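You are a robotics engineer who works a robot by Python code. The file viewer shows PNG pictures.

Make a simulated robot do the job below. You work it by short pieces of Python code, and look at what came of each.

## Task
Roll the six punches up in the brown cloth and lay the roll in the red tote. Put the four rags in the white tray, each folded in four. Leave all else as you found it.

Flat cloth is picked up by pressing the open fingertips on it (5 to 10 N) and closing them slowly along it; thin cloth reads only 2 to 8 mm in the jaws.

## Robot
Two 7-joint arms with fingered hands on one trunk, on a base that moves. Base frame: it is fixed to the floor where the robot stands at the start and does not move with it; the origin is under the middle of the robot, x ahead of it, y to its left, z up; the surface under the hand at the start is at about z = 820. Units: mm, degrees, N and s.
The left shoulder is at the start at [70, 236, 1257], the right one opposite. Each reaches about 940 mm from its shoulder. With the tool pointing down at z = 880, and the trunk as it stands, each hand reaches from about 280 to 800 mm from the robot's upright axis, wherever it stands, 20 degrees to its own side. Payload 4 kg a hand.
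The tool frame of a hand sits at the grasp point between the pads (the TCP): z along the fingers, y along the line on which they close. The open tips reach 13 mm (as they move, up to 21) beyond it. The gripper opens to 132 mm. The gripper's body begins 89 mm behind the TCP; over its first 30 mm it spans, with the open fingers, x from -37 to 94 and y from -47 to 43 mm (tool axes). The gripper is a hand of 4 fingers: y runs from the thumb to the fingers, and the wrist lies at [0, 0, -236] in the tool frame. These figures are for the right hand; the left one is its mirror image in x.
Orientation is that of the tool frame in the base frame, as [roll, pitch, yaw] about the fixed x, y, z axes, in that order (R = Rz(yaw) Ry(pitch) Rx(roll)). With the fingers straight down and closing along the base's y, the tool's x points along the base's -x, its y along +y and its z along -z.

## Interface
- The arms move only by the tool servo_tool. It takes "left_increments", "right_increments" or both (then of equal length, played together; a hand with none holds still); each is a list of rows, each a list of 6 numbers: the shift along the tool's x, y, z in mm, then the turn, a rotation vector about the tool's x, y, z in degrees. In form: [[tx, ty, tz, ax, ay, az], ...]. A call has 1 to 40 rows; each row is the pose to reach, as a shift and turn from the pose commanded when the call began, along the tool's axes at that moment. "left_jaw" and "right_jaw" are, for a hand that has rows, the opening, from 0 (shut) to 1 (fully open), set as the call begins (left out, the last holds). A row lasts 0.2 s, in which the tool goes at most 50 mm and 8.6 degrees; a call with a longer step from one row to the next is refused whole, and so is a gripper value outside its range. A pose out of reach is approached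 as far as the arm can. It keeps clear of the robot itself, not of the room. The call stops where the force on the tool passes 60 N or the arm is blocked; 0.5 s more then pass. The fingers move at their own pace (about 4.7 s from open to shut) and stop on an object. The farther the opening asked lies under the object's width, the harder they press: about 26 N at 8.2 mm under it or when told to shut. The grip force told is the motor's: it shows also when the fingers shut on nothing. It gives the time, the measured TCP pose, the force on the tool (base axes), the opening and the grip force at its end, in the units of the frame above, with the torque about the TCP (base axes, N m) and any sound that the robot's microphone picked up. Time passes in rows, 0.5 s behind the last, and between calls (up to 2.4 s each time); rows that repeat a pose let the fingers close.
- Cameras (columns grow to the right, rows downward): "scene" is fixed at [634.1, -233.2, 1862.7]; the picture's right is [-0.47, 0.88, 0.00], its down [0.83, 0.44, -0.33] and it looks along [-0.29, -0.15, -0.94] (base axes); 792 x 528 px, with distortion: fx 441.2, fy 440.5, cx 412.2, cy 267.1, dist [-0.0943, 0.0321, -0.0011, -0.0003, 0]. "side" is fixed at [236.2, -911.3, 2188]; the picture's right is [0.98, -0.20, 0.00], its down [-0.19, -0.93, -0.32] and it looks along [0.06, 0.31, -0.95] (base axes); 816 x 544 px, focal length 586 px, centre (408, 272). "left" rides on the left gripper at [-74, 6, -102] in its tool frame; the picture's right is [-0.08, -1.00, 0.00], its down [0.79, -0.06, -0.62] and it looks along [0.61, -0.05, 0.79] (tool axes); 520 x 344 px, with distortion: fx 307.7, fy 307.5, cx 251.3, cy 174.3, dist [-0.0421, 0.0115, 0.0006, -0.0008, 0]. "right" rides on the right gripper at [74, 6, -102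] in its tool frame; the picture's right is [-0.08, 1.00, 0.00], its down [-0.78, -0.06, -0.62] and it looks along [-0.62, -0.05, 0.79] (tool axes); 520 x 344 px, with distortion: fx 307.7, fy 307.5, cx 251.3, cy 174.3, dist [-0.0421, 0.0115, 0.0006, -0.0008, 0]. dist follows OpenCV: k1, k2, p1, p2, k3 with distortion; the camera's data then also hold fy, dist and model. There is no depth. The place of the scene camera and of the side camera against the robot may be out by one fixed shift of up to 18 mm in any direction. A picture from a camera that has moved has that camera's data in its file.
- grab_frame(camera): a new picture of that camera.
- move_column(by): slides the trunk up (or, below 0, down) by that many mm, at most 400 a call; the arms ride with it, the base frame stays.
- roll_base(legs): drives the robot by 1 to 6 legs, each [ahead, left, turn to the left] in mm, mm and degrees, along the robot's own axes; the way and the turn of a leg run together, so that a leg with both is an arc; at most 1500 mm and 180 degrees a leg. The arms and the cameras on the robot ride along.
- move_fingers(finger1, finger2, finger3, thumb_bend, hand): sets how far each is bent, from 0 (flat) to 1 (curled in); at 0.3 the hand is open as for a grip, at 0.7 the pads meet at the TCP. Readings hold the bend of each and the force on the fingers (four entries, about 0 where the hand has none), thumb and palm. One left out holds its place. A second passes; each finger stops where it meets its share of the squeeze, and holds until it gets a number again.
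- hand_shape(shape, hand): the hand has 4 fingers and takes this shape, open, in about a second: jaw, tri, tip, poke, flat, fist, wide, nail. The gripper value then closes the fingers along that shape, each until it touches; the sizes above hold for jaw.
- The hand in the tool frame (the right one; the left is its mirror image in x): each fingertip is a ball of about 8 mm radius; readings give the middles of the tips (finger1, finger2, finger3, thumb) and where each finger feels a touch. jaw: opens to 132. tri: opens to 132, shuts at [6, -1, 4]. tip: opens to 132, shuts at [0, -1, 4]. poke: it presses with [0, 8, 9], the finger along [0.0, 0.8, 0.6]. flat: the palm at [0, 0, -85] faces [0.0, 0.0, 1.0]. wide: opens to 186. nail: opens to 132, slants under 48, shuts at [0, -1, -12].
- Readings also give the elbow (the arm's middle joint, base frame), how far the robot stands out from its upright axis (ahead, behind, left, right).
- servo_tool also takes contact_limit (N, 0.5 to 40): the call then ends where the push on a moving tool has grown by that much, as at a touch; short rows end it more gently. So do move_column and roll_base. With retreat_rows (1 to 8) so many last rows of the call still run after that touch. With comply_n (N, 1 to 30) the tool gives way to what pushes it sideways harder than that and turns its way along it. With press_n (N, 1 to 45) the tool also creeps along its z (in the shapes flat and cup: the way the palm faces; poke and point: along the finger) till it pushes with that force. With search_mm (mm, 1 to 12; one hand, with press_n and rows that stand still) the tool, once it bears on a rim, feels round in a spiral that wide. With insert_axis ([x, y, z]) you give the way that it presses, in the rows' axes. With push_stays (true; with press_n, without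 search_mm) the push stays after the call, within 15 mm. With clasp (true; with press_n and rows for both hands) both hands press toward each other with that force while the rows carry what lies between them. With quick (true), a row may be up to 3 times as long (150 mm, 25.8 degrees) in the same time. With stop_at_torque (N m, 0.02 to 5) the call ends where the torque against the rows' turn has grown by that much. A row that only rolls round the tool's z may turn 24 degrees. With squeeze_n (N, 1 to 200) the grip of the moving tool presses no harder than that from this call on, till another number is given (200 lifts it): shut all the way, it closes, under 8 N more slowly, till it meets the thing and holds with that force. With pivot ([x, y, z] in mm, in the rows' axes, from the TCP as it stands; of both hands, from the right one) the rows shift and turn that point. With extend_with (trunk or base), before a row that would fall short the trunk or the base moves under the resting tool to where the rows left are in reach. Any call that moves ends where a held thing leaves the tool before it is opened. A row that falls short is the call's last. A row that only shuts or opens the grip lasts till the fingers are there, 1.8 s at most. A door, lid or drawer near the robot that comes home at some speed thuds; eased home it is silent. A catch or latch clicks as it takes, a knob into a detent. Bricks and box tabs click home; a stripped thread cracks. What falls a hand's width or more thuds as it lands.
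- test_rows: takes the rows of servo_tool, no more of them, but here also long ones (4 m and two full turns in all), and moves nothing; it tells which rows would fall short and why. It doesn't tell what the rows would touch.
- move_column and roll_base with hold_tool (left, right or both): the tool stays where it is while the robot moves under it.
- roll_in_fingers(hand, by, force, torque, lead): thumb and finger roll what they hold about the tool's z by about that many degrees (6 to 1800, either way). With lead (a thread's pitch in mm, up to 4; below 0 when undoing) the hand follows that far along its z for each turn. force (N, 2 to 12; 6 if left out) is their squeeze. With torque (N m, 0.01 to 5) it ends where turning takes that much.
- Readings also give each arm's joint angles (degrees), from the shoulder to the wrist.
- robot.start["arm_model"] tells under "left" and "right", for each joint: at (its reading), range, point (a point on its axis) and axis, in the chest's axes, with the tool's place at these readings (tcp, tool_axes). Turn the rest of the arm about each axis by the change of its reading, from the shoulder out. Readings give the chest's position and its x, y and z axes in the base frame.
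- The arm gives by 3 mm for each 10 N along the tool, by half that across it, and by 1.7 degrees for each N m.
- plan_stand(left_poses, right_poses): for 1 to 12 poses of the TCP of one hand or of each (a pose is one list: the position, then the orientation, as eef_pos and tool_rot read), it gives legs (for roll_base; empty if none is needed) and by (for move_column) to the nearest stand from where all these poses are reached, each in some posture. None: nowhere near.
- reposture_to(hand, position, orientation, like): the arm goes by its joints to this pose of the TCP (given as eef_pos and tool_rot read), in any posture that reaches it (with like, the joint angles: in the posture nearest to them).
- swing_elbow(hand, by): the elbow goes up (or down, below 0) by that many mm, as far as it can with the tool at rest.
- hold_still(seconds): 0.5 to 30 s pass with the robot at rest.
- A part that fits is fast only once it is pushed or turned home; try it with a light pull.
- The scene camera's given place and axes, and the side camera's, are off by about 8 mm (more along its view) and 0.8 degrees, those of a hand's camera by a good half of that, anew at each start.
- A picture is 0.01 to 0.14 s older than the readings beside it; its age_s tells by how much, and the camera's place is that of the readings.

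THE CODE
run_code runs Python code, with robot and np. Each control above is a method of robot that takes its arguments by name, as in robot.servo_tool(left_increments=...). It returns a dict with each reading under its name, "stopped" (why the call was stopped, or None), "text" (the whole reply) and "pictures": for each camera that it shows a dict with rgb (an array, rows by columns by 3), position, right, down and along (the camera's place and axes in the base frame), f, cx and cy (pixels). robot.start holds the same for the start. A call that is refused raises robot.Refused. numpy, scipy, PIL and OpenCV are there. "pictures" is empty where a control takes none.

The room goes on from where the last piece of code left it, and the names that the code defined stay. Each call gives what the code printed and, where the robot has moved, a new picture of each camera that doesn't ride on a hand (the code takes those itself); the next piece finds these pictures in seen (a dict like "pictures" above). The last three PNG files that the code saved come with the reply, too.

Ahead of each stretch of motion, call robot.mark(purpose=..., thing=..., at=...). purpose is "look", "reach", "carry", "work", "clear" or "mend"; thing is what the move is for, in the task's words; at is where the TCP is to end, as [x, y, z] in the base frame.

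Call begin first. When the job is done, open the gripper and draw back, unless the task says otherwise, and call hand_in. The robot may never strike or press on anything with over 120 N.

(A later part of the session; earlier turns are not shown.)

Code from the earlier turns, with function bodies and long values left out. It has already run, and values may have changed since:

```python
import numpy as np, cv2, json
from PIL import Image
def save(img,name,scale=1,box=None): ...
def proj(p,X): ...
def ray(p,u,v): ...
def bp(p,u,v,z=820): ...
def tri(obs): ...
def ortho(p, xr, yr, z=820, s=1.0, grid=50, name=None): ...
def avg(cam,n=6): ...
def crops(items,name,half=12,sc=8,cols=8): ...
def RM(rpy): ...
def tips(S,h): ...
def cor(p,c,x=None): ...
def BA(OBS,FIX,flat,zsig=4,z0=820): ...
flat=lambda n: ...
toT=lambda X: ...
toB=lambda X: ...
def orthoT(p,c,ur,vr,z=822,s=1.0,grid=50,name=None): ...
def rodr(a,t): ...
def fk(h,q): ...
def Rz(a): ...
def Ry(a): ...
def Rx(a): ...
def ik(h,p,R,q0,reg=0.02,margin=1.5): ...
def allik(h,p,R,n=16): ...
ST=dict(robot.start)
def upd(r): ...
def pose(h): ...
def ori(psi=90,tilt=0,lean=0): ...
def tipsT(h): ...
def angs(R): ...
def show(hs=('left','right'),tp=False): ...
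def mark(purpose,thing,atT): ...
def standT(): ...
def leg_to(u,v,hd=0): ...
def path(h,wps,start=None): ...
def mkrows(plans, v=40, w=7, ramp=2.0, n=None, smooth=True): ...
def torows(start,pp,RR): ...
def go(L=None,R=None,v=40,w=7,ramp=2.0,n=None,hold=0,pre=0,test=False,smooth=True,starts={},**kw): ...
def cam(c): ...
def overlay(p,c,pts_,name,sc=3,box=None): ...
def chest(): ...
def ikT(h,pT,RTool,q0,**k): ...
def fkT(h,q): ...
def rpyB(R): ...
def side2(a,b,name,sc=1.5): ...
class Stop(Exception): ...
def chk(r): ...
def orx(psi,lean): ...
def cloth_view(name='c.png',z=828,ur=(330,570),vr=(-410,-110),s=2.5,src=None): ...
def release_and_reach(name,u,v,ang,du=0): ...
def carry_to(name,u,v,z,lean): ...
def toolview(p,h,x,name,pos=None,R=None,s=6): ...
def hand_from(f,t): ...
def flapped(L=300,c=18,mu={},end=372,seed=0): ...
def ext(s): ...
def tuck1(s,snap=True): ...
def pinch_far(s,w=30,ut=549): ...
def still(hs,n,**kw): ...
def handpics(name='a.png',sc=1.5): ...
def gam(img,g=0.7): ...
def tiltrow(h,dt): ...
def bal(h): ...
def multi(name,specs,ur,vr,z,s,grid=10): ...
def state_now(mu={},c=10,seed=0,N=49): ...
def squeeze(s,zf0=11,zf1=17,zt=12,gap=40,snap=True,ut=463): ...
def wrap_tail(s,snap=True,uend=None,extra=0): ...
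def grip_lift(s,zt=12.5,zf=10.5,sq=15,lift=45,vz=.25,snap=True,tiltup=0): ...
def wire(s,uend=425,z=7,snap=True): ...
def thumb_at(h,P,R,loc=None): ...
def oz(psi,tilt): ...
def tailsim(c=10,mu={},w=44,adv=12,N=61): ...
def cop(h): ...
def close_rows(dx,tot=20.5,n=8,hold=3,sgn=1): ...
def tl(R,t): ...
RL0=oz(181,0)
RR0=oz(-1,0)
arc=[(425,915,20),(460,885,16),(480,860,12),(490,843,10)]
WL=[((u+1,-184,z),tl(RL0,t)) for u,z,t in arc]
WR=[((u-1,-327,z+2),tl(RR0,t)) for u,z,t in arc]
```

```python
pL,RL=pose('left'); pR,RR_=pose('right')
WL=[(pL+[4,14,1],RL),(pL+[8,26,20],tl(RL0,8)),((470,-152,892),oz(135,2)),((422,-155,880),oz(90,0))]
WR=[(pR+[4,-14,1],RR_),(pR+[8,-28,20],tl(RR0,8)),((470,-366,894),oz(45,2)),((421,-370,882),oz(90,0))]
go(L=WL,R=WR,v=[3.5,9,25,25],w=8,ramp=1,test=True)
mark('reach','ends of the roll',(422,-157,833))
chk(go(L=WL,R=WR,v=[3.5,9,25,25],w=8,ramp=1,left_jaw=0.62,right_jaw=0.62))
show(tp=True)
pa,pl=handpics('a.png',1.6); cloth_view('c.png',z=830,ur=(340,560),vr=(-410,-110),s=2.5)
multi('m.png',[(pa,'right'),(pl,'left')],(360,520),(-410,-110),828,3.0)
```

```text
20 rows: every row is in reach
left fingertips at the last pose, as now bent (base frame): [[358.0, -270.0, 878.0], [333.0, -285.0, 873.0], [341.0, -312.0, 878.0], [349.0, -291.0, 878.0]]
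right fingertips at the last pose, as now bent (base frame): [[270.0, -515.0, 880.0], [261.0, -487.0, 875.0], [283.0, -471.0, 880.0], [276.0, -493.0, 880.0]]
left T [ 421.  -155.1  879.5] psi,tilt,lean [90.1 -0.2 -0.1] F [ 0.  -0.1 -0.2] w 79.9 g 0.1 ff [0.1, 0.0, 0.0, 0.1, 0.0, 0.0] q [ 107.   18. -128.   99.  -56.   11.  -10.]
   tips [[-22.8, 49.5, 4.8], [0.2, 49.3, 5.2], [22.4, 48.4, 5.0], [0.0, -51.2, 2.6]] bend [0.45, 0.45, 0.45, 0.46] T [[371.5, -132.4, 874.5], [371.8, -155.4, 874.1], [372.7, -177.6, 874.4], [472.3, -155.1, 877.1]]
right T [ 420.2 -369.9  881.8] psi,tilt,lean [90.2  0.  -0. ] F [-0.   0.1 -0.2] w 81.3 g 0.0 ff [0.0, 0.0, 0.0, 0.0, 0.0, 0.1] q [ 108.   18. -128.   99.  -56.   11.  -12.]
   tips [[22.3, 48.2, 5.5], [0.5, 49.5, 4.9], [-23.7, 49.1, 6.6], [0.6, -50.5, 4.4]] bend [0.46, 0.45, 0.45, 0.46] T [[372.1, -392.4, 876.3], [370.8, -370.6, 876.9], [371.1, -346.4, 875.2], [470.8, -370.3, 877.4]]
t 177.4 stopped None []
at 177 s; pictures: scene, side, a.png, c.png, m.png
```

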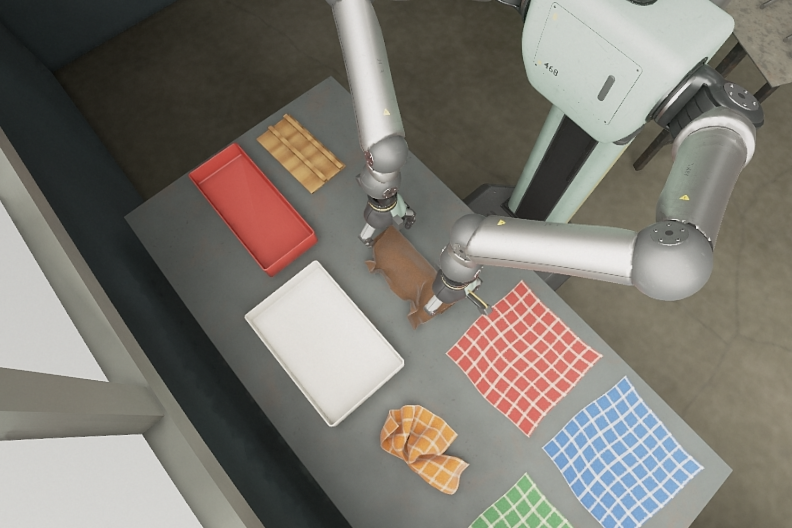

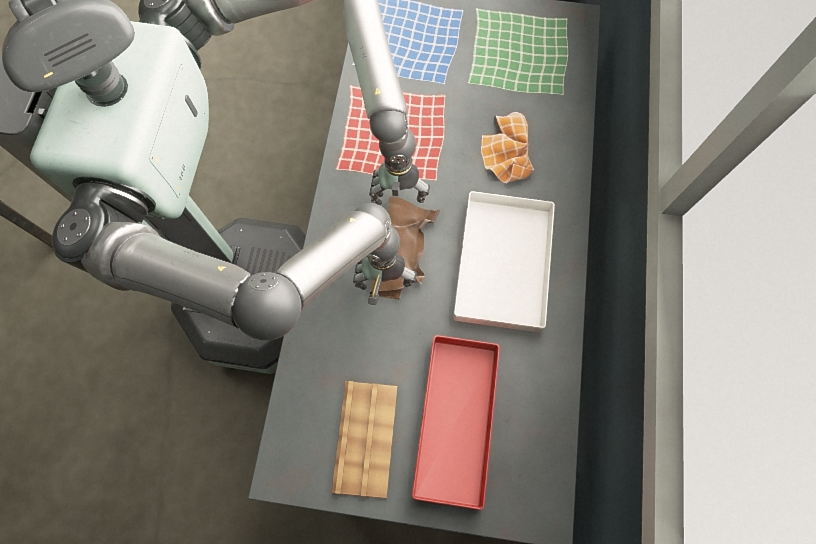

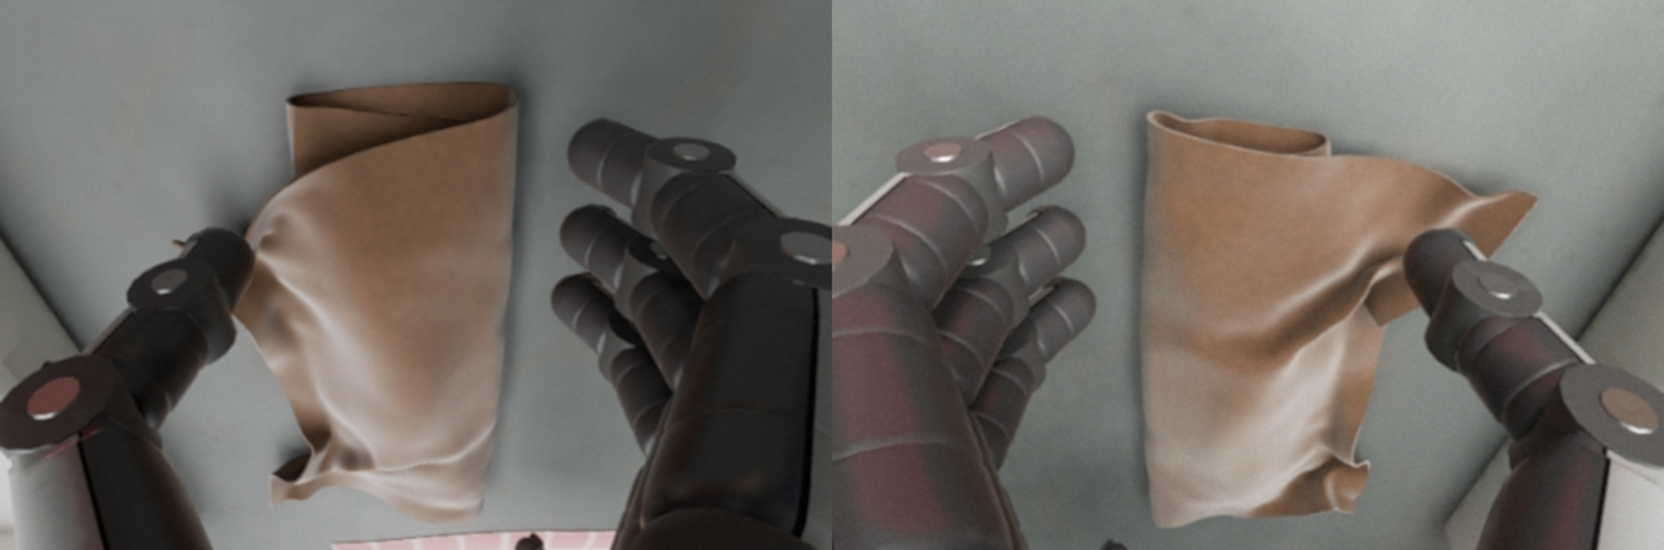

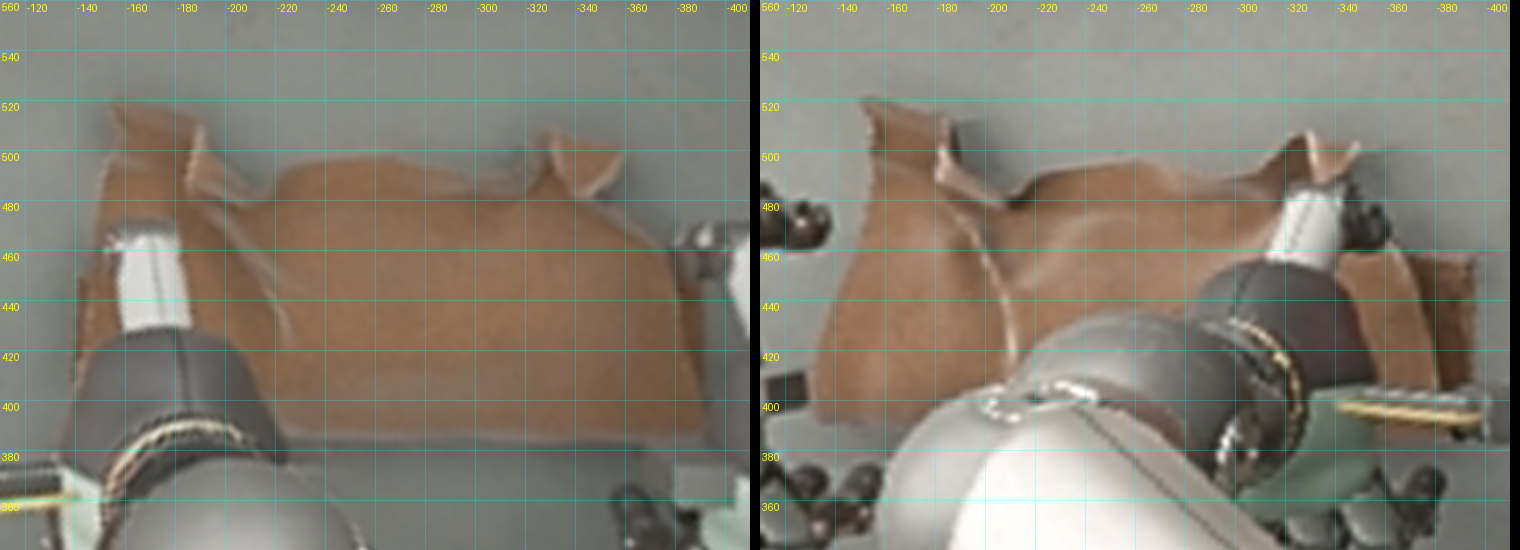

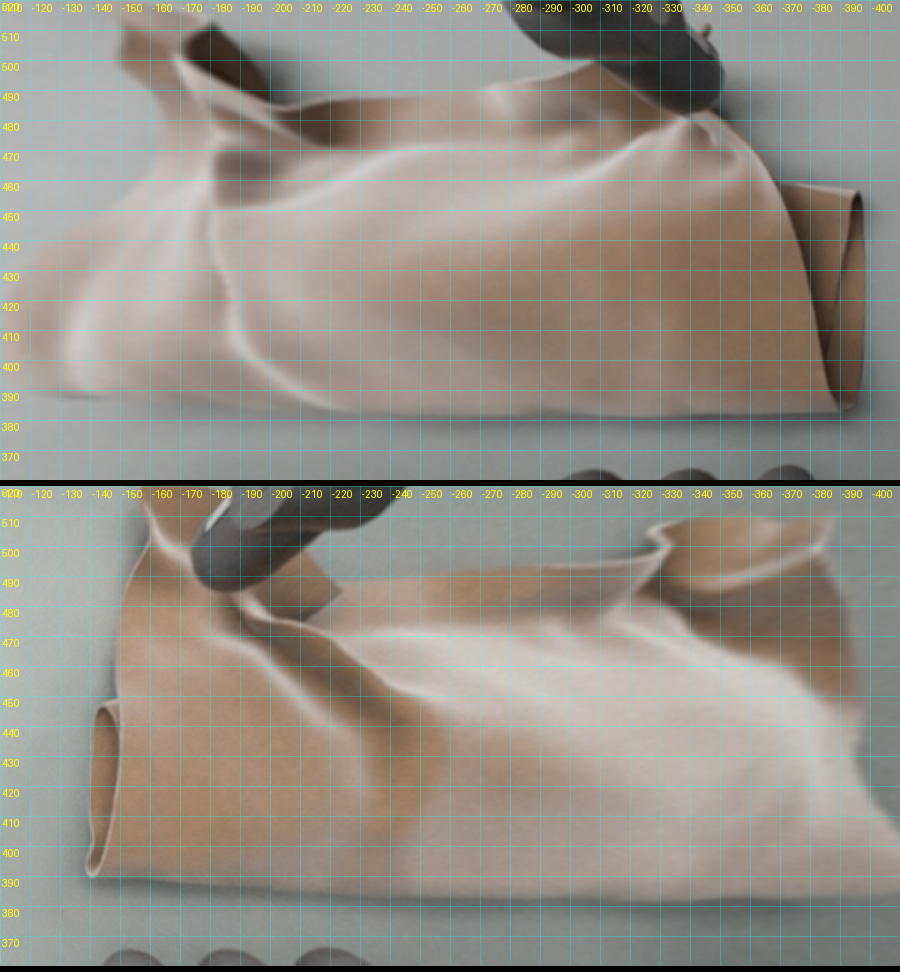

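```python
chk(upd(robot.hand_shape(shape='tri',hand='left'))); chk(upd(robot.hand_shape(shape='tri',hand='right')))
show(tp=True)
pa,pl=handpics('a.png',1.6)
```

```text
left T [ 421.  -155.1  879.5] psi,tilt,lean [90.2 -0.1 -0.1] F [ 0.3 -0.2  0.1] w 131.6 g 0.0 ff [0.0, 0.0, 0.0, 0.0, 0.0, 0.0] q [ 107.   18. -128.   99.  -56.   11.  -10.]
   tips [[-22.9, 74.7, 4.5], [0.8, 74.2, 5.5], [23.2, 102.4, -11.8], [0.6, -75.4, 3.7]] bend [0.3, 0.3, 0.01, 0.28] T [[346.3, -132.5, 874.8], [346.9, -156.2, 873.9], [318.7, -178.7, 891.2], [496.5, -155.5, 875.9]]
right T [ 420.3 -370.   881.8] psi,tilt,lean [90.  0. -0.] F [-0.1 -0.  -0.2] w 130.9 g 0.0 ff [0.1, 0.0, 0.1, 0.0, 0.0, 0.0] q [ 108.   18. -128.   99.  -56.   11.  -12.]
   tips [[22.6, 73.1, 4.8], [0.9, 74.5, 5.3], [-23.1, 96.3, -8.4], [-0.9, -73.0, 4.6]] bend [0.3, 0.3, 0.07, 0.31] T [[347.2, -392.6, 877.0], [345.8, -370.9, 876.5], [324.0, -346.9, 890.2], [493.3, -369.1, 877.2]]
t 179.2 stopped None []
at 179 s; pictures: scene, side, a.png
```

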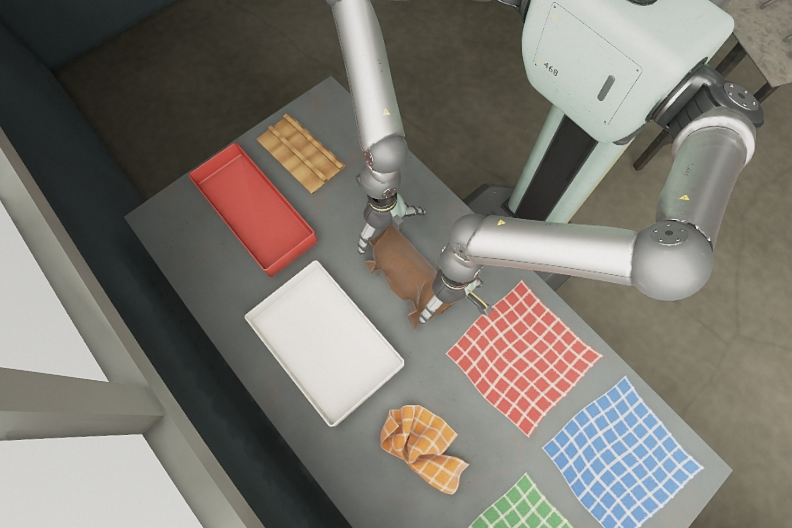

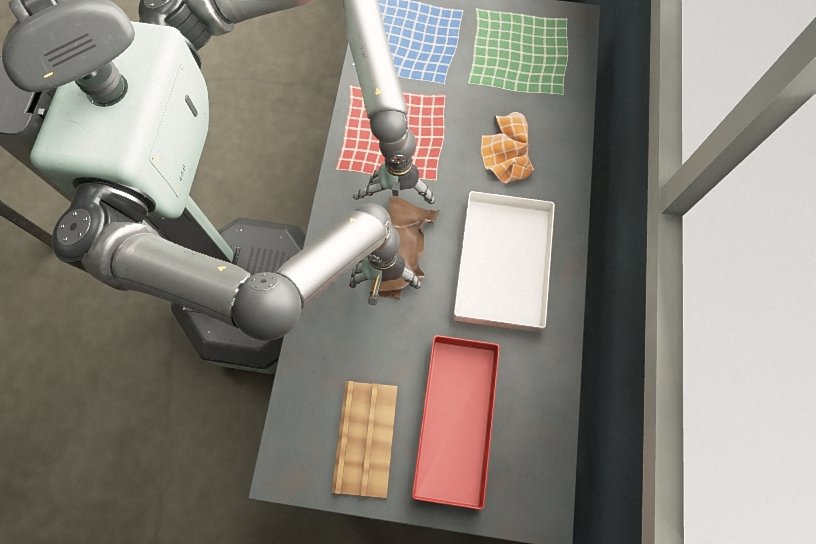

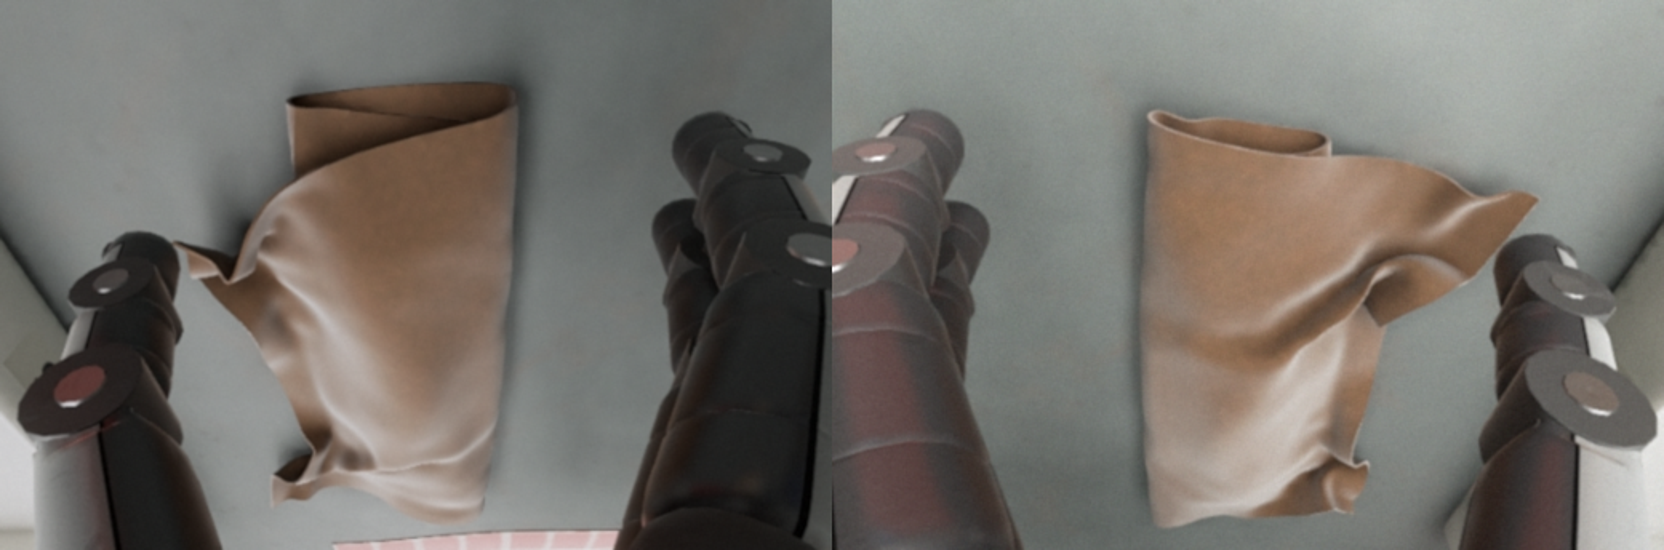

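```python
RLg=oz(90,0.5); RRg=oz(90,0)
chk(go(L=[((419,-159,862),RLg),((419,-159,838),RLg)],R=[((421,-359,866),RRg),((421,-359,841),RRg)],v=[1.7,4.5],ramp=1,left_jaw=0.30,right_jaw=0.37,squeeze_n=14,contact_limit=8))
show(tp=True)
pa,pl=handpics('a.png',1.6)
```

```text
left T [ 418.5 -158.4  837.7] psi,tilt,lean [90.2  0.4  0.2] F [-0.  -0.2  0.5] w 39.8 g 0.1 ff [0.1, 0.0, 0.1, 0.0, 0.1, 0.1] q [ 102.   16. -129.   96.  -54.    8.  -11.]
   tips [[-23.0, 27.2, 4.8], [0.3, 27.2, 5.3], [23.4, 103.1, -11.6], [0.1, -29.1, 2.9]] bend [0.58, 0.58, 0.01, 0.58] T [[391.2, -135.5, 833.2], [391.3, -158.8, 832.6], [315.6, -182.2, 849.9], [447.6, -158.4, 834.6]]
right T [ 421.3 -359.5  841.3] psi,tilt,lean [90.  0. -0.] F [-0.1 -0.   0.4] w 49.0 g 0.1 ff [0.1, 0.1, 0.1, 0.0, 0.0, 0.0] q [ 102.   16. -129.   96.  -54.    9.  -12.]
   tips [[23.0, 32.0, 5.0], [0.2, 32.4, 4.8], [-22.9, 103.4, -12.2], [0.4, -34.3, 4.0]] bend [0.56, 0.55, 0.01, 0.55] T [[389.3, -382.5, 836.3], [388.9, -359.7, 836.5], [317.9, -336.6, 853.5], [455.6, -359.9, 837.3]]
t 184.9 stopped None []
at 185 s; pictures: scene, side, a.png
```

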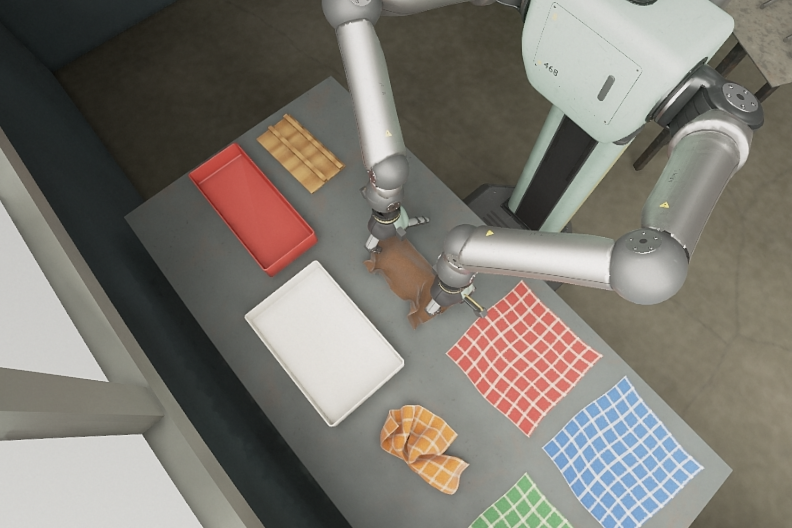

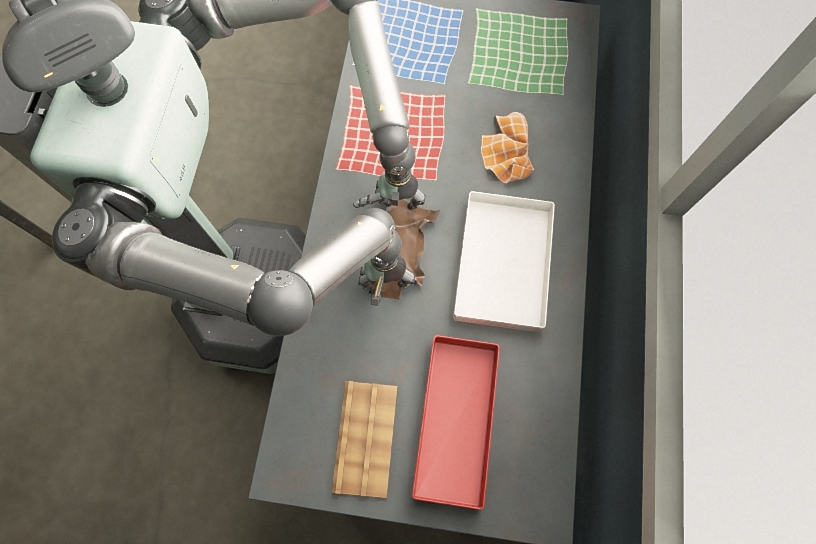

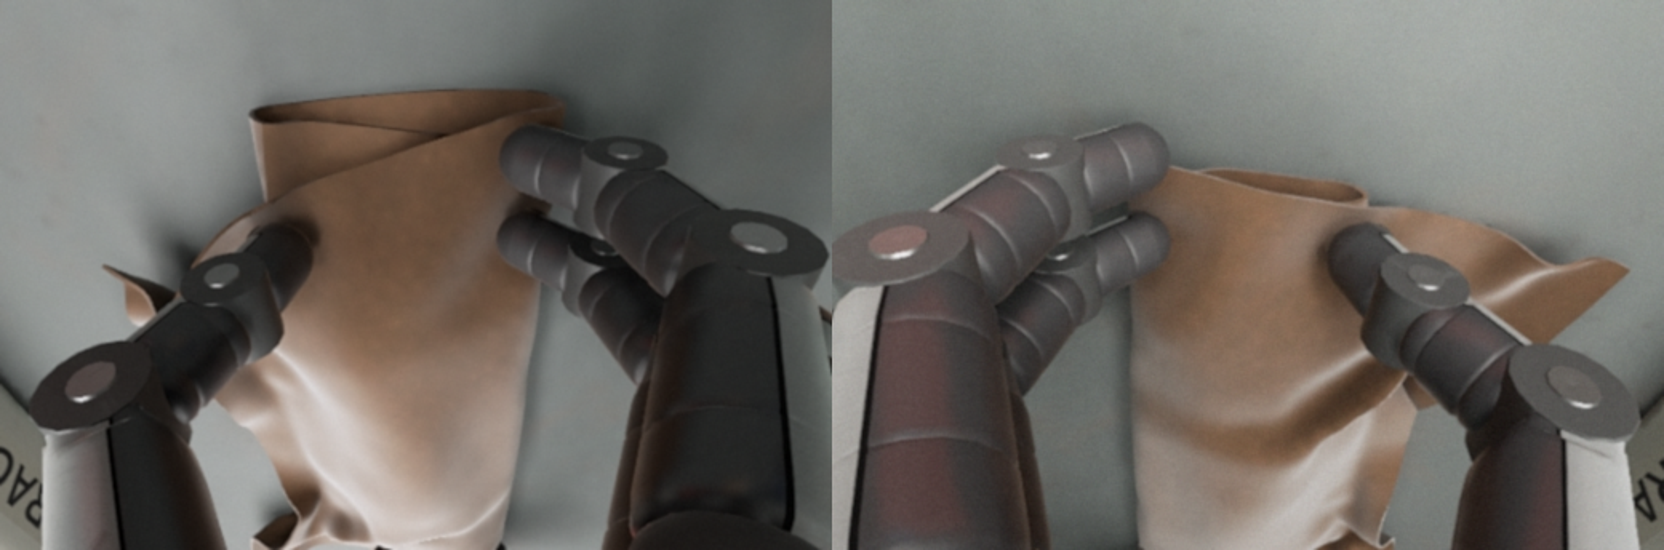

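```python
chk(upd(robot.servo_tool(left_increments=[[0,0,1.5,0,0,0]]+[[0,0,2.5,0,0,0]]*4,right_increments=[[0,0,1.5,0,0,0]]+[[0,0,3,0,0,0]]*4,press_n=8)))
show(tp=True); print(cop('left'),cop('right'))
pa,pl=handpics('a.png',1.6)
```

```text
left T [ 418.9 -158.8  832.7] psi,tilt,lean [90.2  0.1  0.2] F [-0.2  0.7  9.5] w 40.1 g 0.0 ff [0.1, 0.0, 0.0, 0.0, 0.1, 0.1] q [ 101.   16. -129.   95.  -54.    8.  -12.]
   tips [[-23.0, 27.2, 4.8], [0.3, 27.2, 5.3], [23.4, 103.1, -11.6], [0.1, -29.1, 2.9]] bend [0.58, 0.58, 0.01, 0.58] T [[391.6, -135.9, 828.0], [391.6, -159.2, 827.4], [315.9, -182.6, 844.4], [448.0, -158.8, 829.7]]
right T [ 421.  -358.8  835.1] psi,tilt,lean [90.   0.2 -0.1] F [-0.6  0.5  8.8] w 49.3 g 0.1 ff [0.0, 0.1, 0.0, 0.0, 0.1, 0.0] q [ 102.   15. -129.   94.  -54.    9.  -13.]
   tips [[23.0, 32.0, 5.0], [0.2, 32.4, 4.8], [-22.9, 103.4, -12.2], [-0.2, -34.7, 3.7]] bend [0.55, 0.55, 0.01, 0.55] T [[389.0, -381.8, 830.3], [388.6, -359.0, 830.4], [317.7, -335.9, 847.6], [455.7, -358.6, 831.3]]
t 186.3 stopped None []
[-3.8 -4.2] [17.3 28.1]
at 186 s; pictures: scene, side, a.png
```

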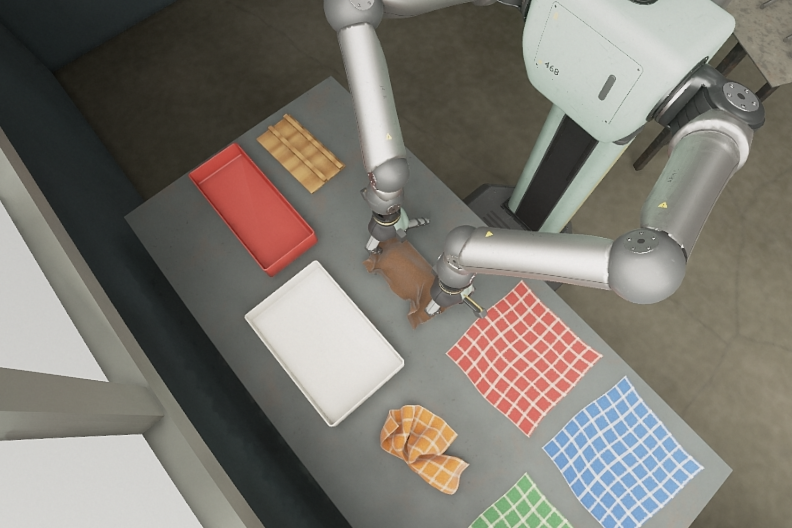

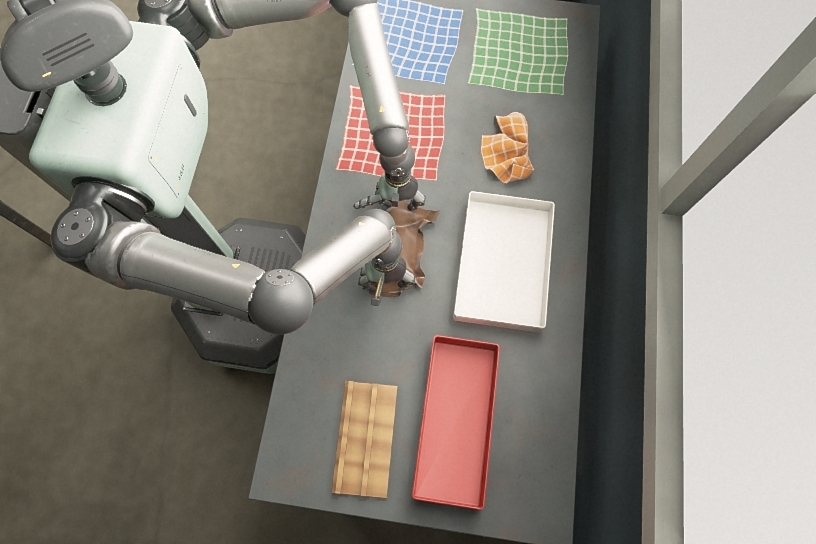

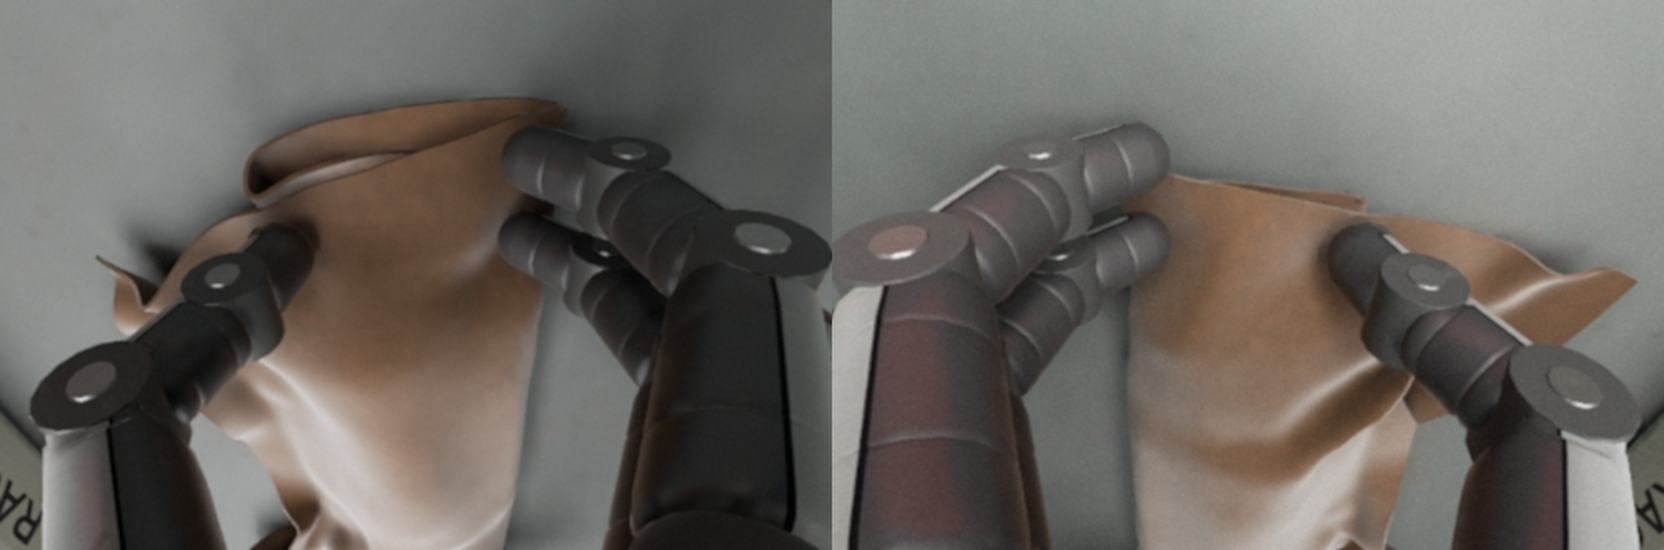

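```python
chk(upd(robot.servo_tool(left_increments=[[0.]*6]*3,right_increments=[[0,0,0,-1.3,1.5,0]]*3,press_n=8)))
print(cop('left'),cop('right'))
cl,cr=cop('left'),cop('right')
if abs(cr[1])<22 and abs(cl[1])<22:
    n=9
    chk(upd(robot.servo_tool(left_increments=[[3*min(i+1,n)/n,0,0,0,0,0] for i in range(n+3)],right_increments=[[-3*min(i+1,n)/n,0,0,0,0,0] for i in range(n+3)],left_jaw=0,right_jaw=0,press_n=8,squeeze_n=14)))
show(tp=True); print(cop('left'),cop('right'))
pa,pl=handpics('a.png',1.6)
```

```text
[-6.3 -2.3] [8.8 0. ]
left T [ 419.9 -161.6  831.8] psi,tilt,lean [90.2  0.2  0.2] F [-0.5  0.8  8.4] w 0.0 g 15.0 ff [0.1, 0.0, 0.1, 0.0, 0.0, 0.0] q [ 101.   15. -129.   94.  -54.    8.  -12.]
   tips [[-23.2, -10.1, -0.2], [0.2, 12.3, 4.0], [23.3, 78.7, 4.1], [-0.2, -5.9, 1.2]] bend [0.78, 0.68, 0.27, 0.71] T [[429.9, -138.4, 832.0], [407.6, -161.9, 827.8], [341.2, -185.2, 827.9], [425.8, -161.4, 830.6]]
right T [ 421.9 -355.6  834. ] psi,tilt,lean [90.1  1.  -1.7] F [-0.4 -0.5  8.2] w 3.7 g 13.6 ff [0.0, 0.0, 0.1, 0.1, 0.0, 0.0] q [ 101.   13. -129.   92.  -55.   10.  -12.]
   tips [[21.9, -4.5, 1.8], [-0.4, 11.6, 5.0], [-22.2, 77.5, 4.1], [1.1, -9.0, 2.6]] bend [0.75, 0.68, 0.26, 0.69] T [[426.4, -377.5, 832.8], [410.2, -355.4, 829.2], [344.3, -333.6, 830.6], [430.9, -356.8, 831.3]]
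t 192.1 stopped None []
[-1.2  6.4] [-1.5 -2. ]
at 192 s; pictures: scene, side, a.png
```

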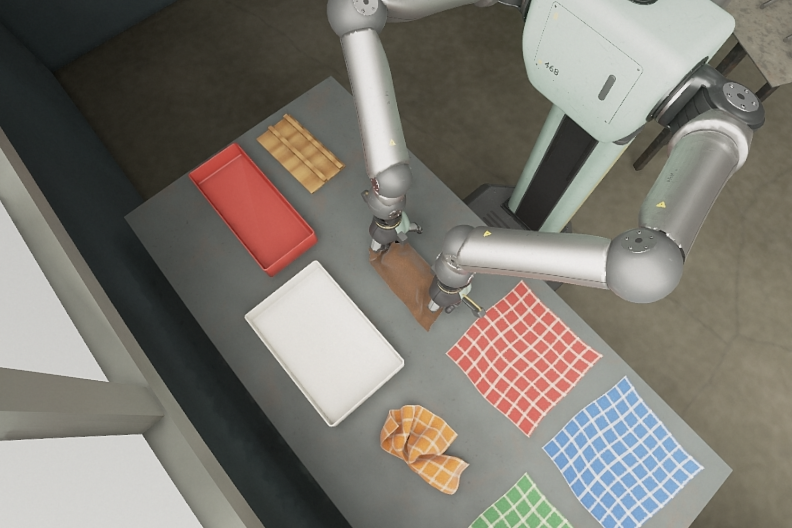

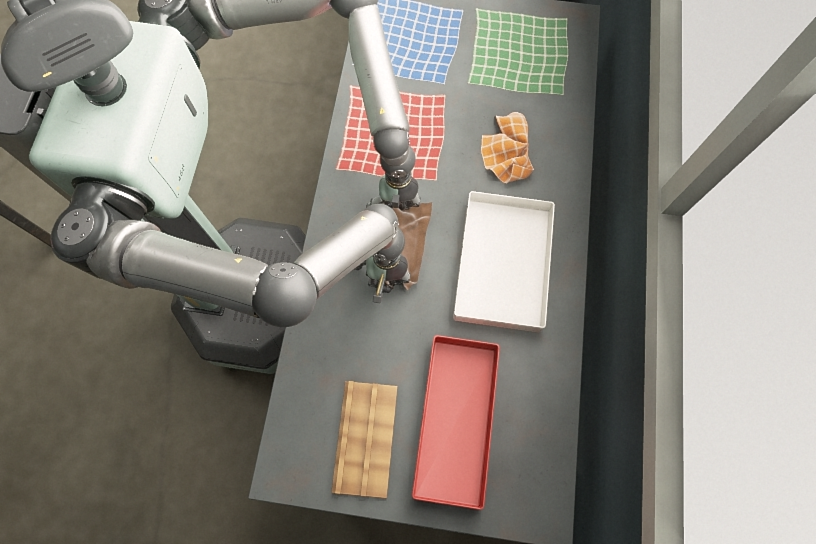

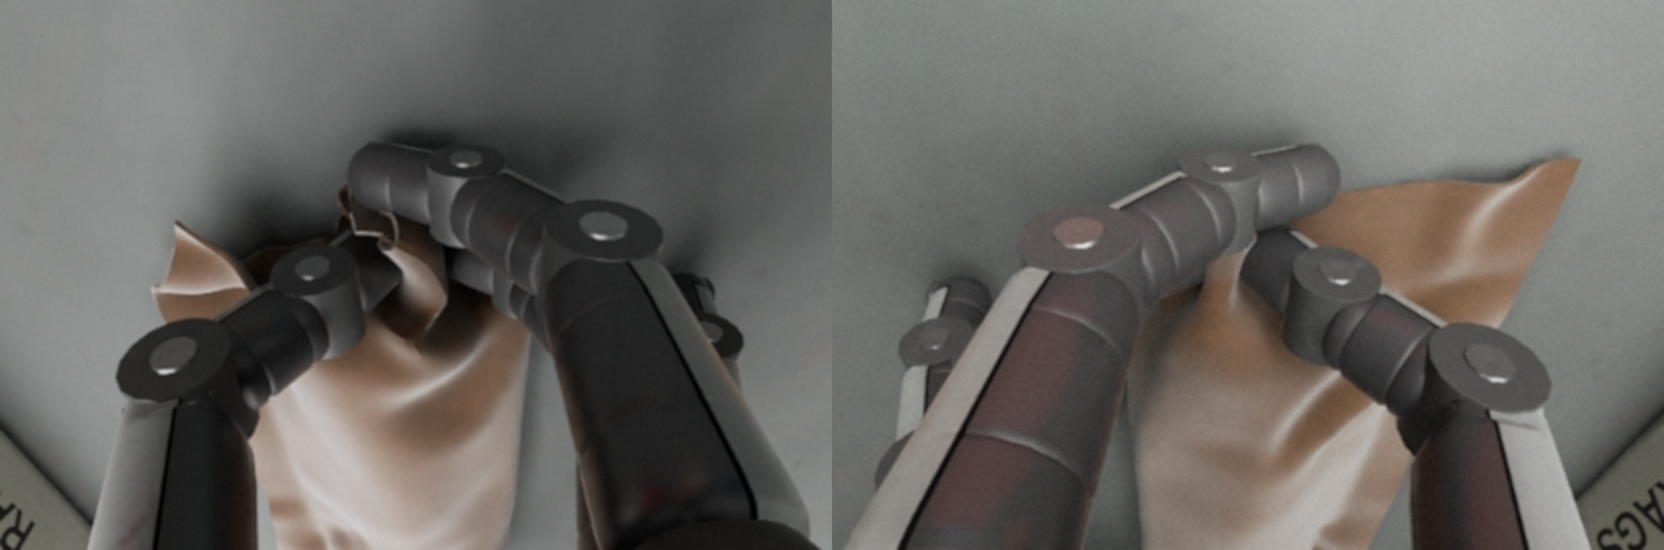

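```python
pl=avg('left',6); pa=avg('right',6)
a=np.array(Image.fromarray(gam(pa['rgb'],.6)).crop((160,70,360,270)).resize((800,800),Image.BICUBIC)); b=np.array(Image.fromarray(gam(pl['rgb'],.6)).crop((150,70,350,270)).resize((800,800),Image.BICUBIC))
Image.fromarray(np.hstack([a,b])).save('a.png')
cloth_view('c.png',z=830,ur=(340,560),vr=(-410,-110),s=2.5)
print(ST['text'])
```

```text
time_s: 192.1
left_eef_pos: [340.3, -294.3, 831.8]
left_tool_rot: [179.8, 0.2, -109.6]
left_force: [-0.2, 0.9, 8.4]
left_mean force: [-0.3, 0.82, 8.26]
left_ft_torque: [0.04, 0.05, 0.02]
left_width: 0.0
left_grip_force: 15.0
left_shape: tri
left_bend: [0.78, 0.68, 0.27, 0.71]
left_finger forces: [0.1, 0.0, 0.1, 0.0, 0.0, 0.0]
left_fingertips: [[-23.2, -10.1, -0.2], [0.2, 12.3, 4.0], [23.3, 78.7, 4.1], [-0.2, -5.9, 1.2]]
left_joint angles: [101.0, 15.4, -128.7, 94.4, -53.8, 8.1, -11.6]
left_elbow: [304.9, -62.3, 1307.8]
right_eef_pos: [276.5, -477.5, 834.0]
right_tool_rot: [179.0, -1.7, -109.7]
right_force: [-0.5, -0.3, 8.2]
right_mean force: [-0.42, -0.32, 8.24]
right_ft_torque: [0.0, -0.01, 0.0]
right_width: 3.7
right_grip_force: 13.6
right_shape: tri
right_bend: [0.75, 0.68, 0.26, 0.69]
right_finger forces: [0.0, 0.0, 0.1, 0.1, 0.0, 0.0]
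right_fingertips: [[21.9, -4.5, 1.8], [-0.4, 11.6, 5.0], [-22.2, 77.5, 4.1], [1.1, -9.0, 2.6]]
right_joint angles: [101.3, 13.4, -129.0, 92.4, -55.1, 10.0, -12.3]
right_elbow: [101.9, -622.9, 1309.0]
left joints allow a turn about the tool's z of: [170.0, -190.0]
right joints allow a turn about the tool's z of: [190.0, -170.0]
trunk travel left (down, up): [-740.0, 200.0]
robot x, y, heading: [-184.7, -205.8, -20.2]
stands out: [590.0, 290.0, 380.0, 370.0]
chest position: [-180.6, -208.1, 1261.1]
chest axes: [[0.9392, -0.3434, -0.0026], [0.3434, 0.9392, -0.0001], [0.0025, -0.0008, 1.0]]
at 192 s; pictures: a.png, c.png
```

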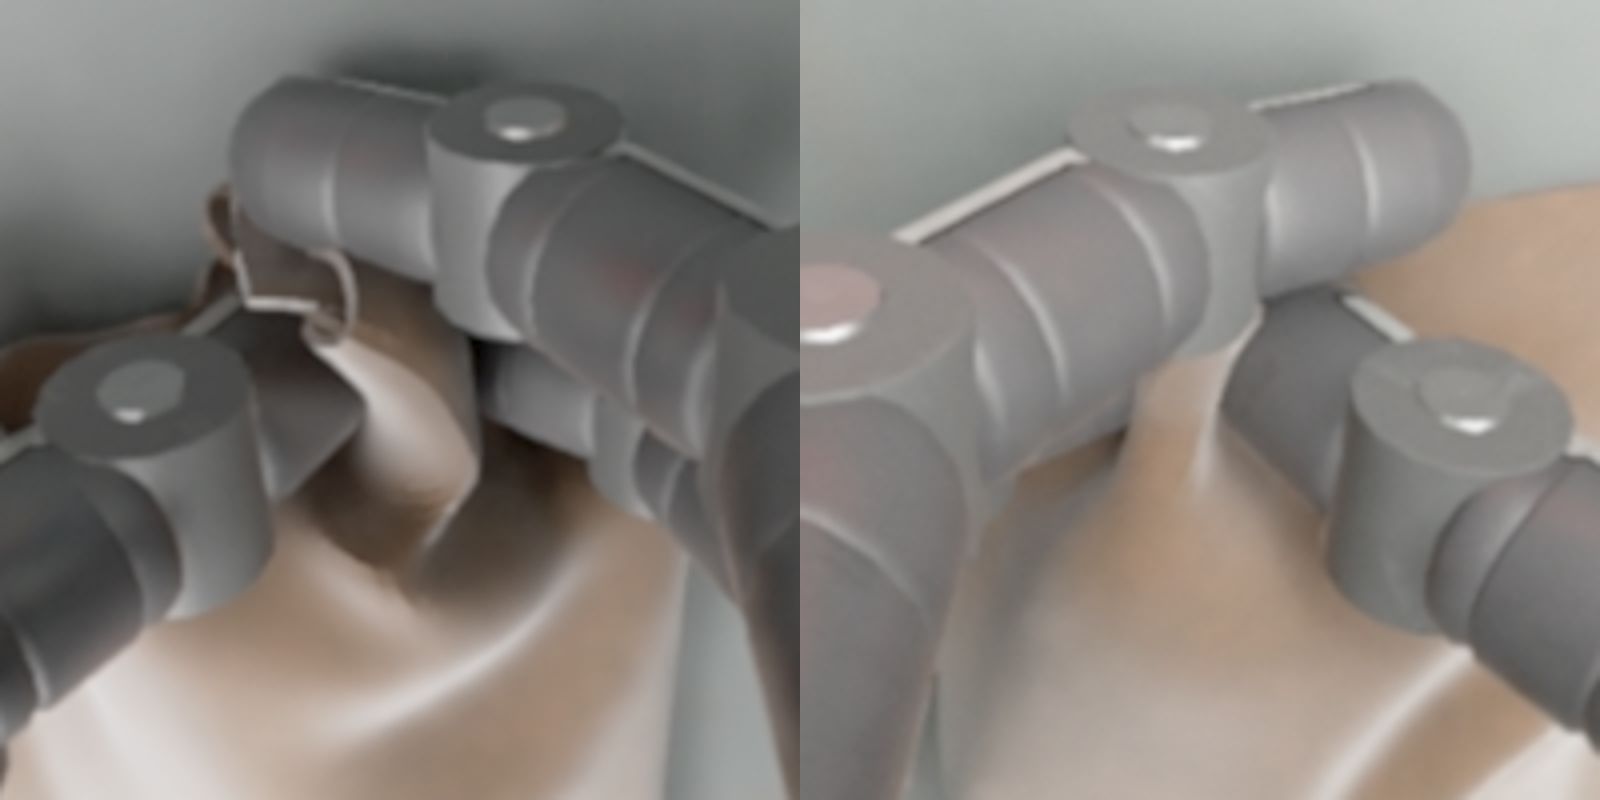

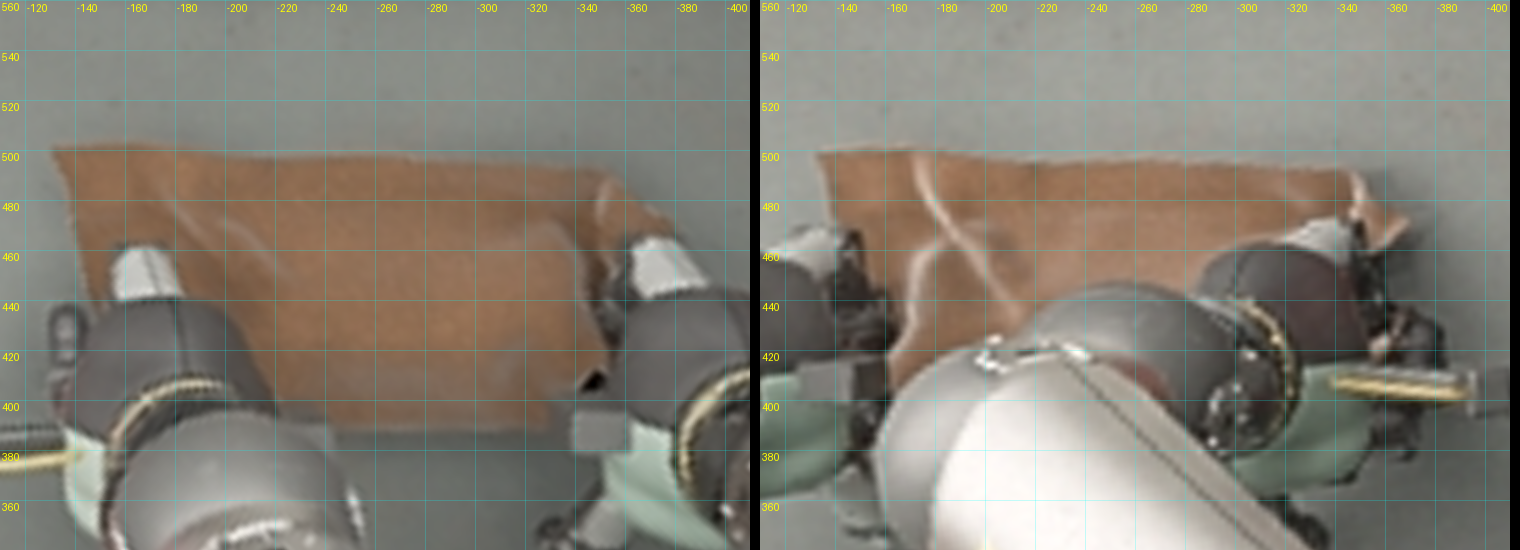

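```python
pL,RL=pose('left'); pR,RR_=pose('right')
mark('carry','roll of punches',(640,-550,870))
chk(go(L=[(pL+[0,-1,10],RL),(pL+[0,-5,28],RL)],R=[(pR+[0,1,10],RR_),(pR+[0,5,29],RR_)],v=3,ramp=1,pre=2,hold=2,left_jaw=0,right_jaw=0,squeeze_n=24))
show(tp=True); print(cop('left'),cop('right'))
pa,pl=handpics('a.png',1.6); cloth_view('c.png',z=835,ur=(340,560),vr=(-410,-110),s=2.5)
```

```text
left T [ 419.2 -166.5  856.3] psi,tilt,lean [90.2  0.3  0.2] F [-0.  -0.2  0. ] w 0.0 g 24.1 ff [0.0, 0.0, 0.1, 0.0, 0.0, 0.0] q [ 104.   16. -127.   96.  -56.   10.  -10.]
   tips [[-22.5, -17.0, -4.6], [0.1, 13.8, 5.4], [23.3, 78.7, 4.1], [0.5, -0.9, -1.1]] bend [0.81, 0.66, 0.27, 0.75] T [[436.1, -144.0, 860.9], [405.4, -166.7, 851.0], [340.6, -190.1, 852.5], [420.1, -167.0, 857.4]]
right T [ 421.7 -351.3  859.3] psi,tilt,lean [90.1  1.1 -1.8] F [-0.2  0.  -2. ] w 0.0 g 23.6 ff [0.1, 0.0, 0.1, 0.1, 0.0, 0.0] q [ 104.   14. -127.   94.  -57.   12.  -11.]
   tips [[23.0, -13.6, -3.4], [0.2, 15.3, 6.4], [-22.2, 77.5, 4.1], [-0.2, -4.1, 0.6]] bend [0.8, 0.66, 0.27, 0.73] T [[435.4, -374.2, 863.2], [406.3, -351.7, 853.2], [344.1, -329.3, 856.0], [425.8, -351.1, 858.6]]
t 195.6 stopped None []
[-33.8  31.9] [-30.4  -1.7]
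at 196 s; pictures: scene, side, a.png, c.png
```

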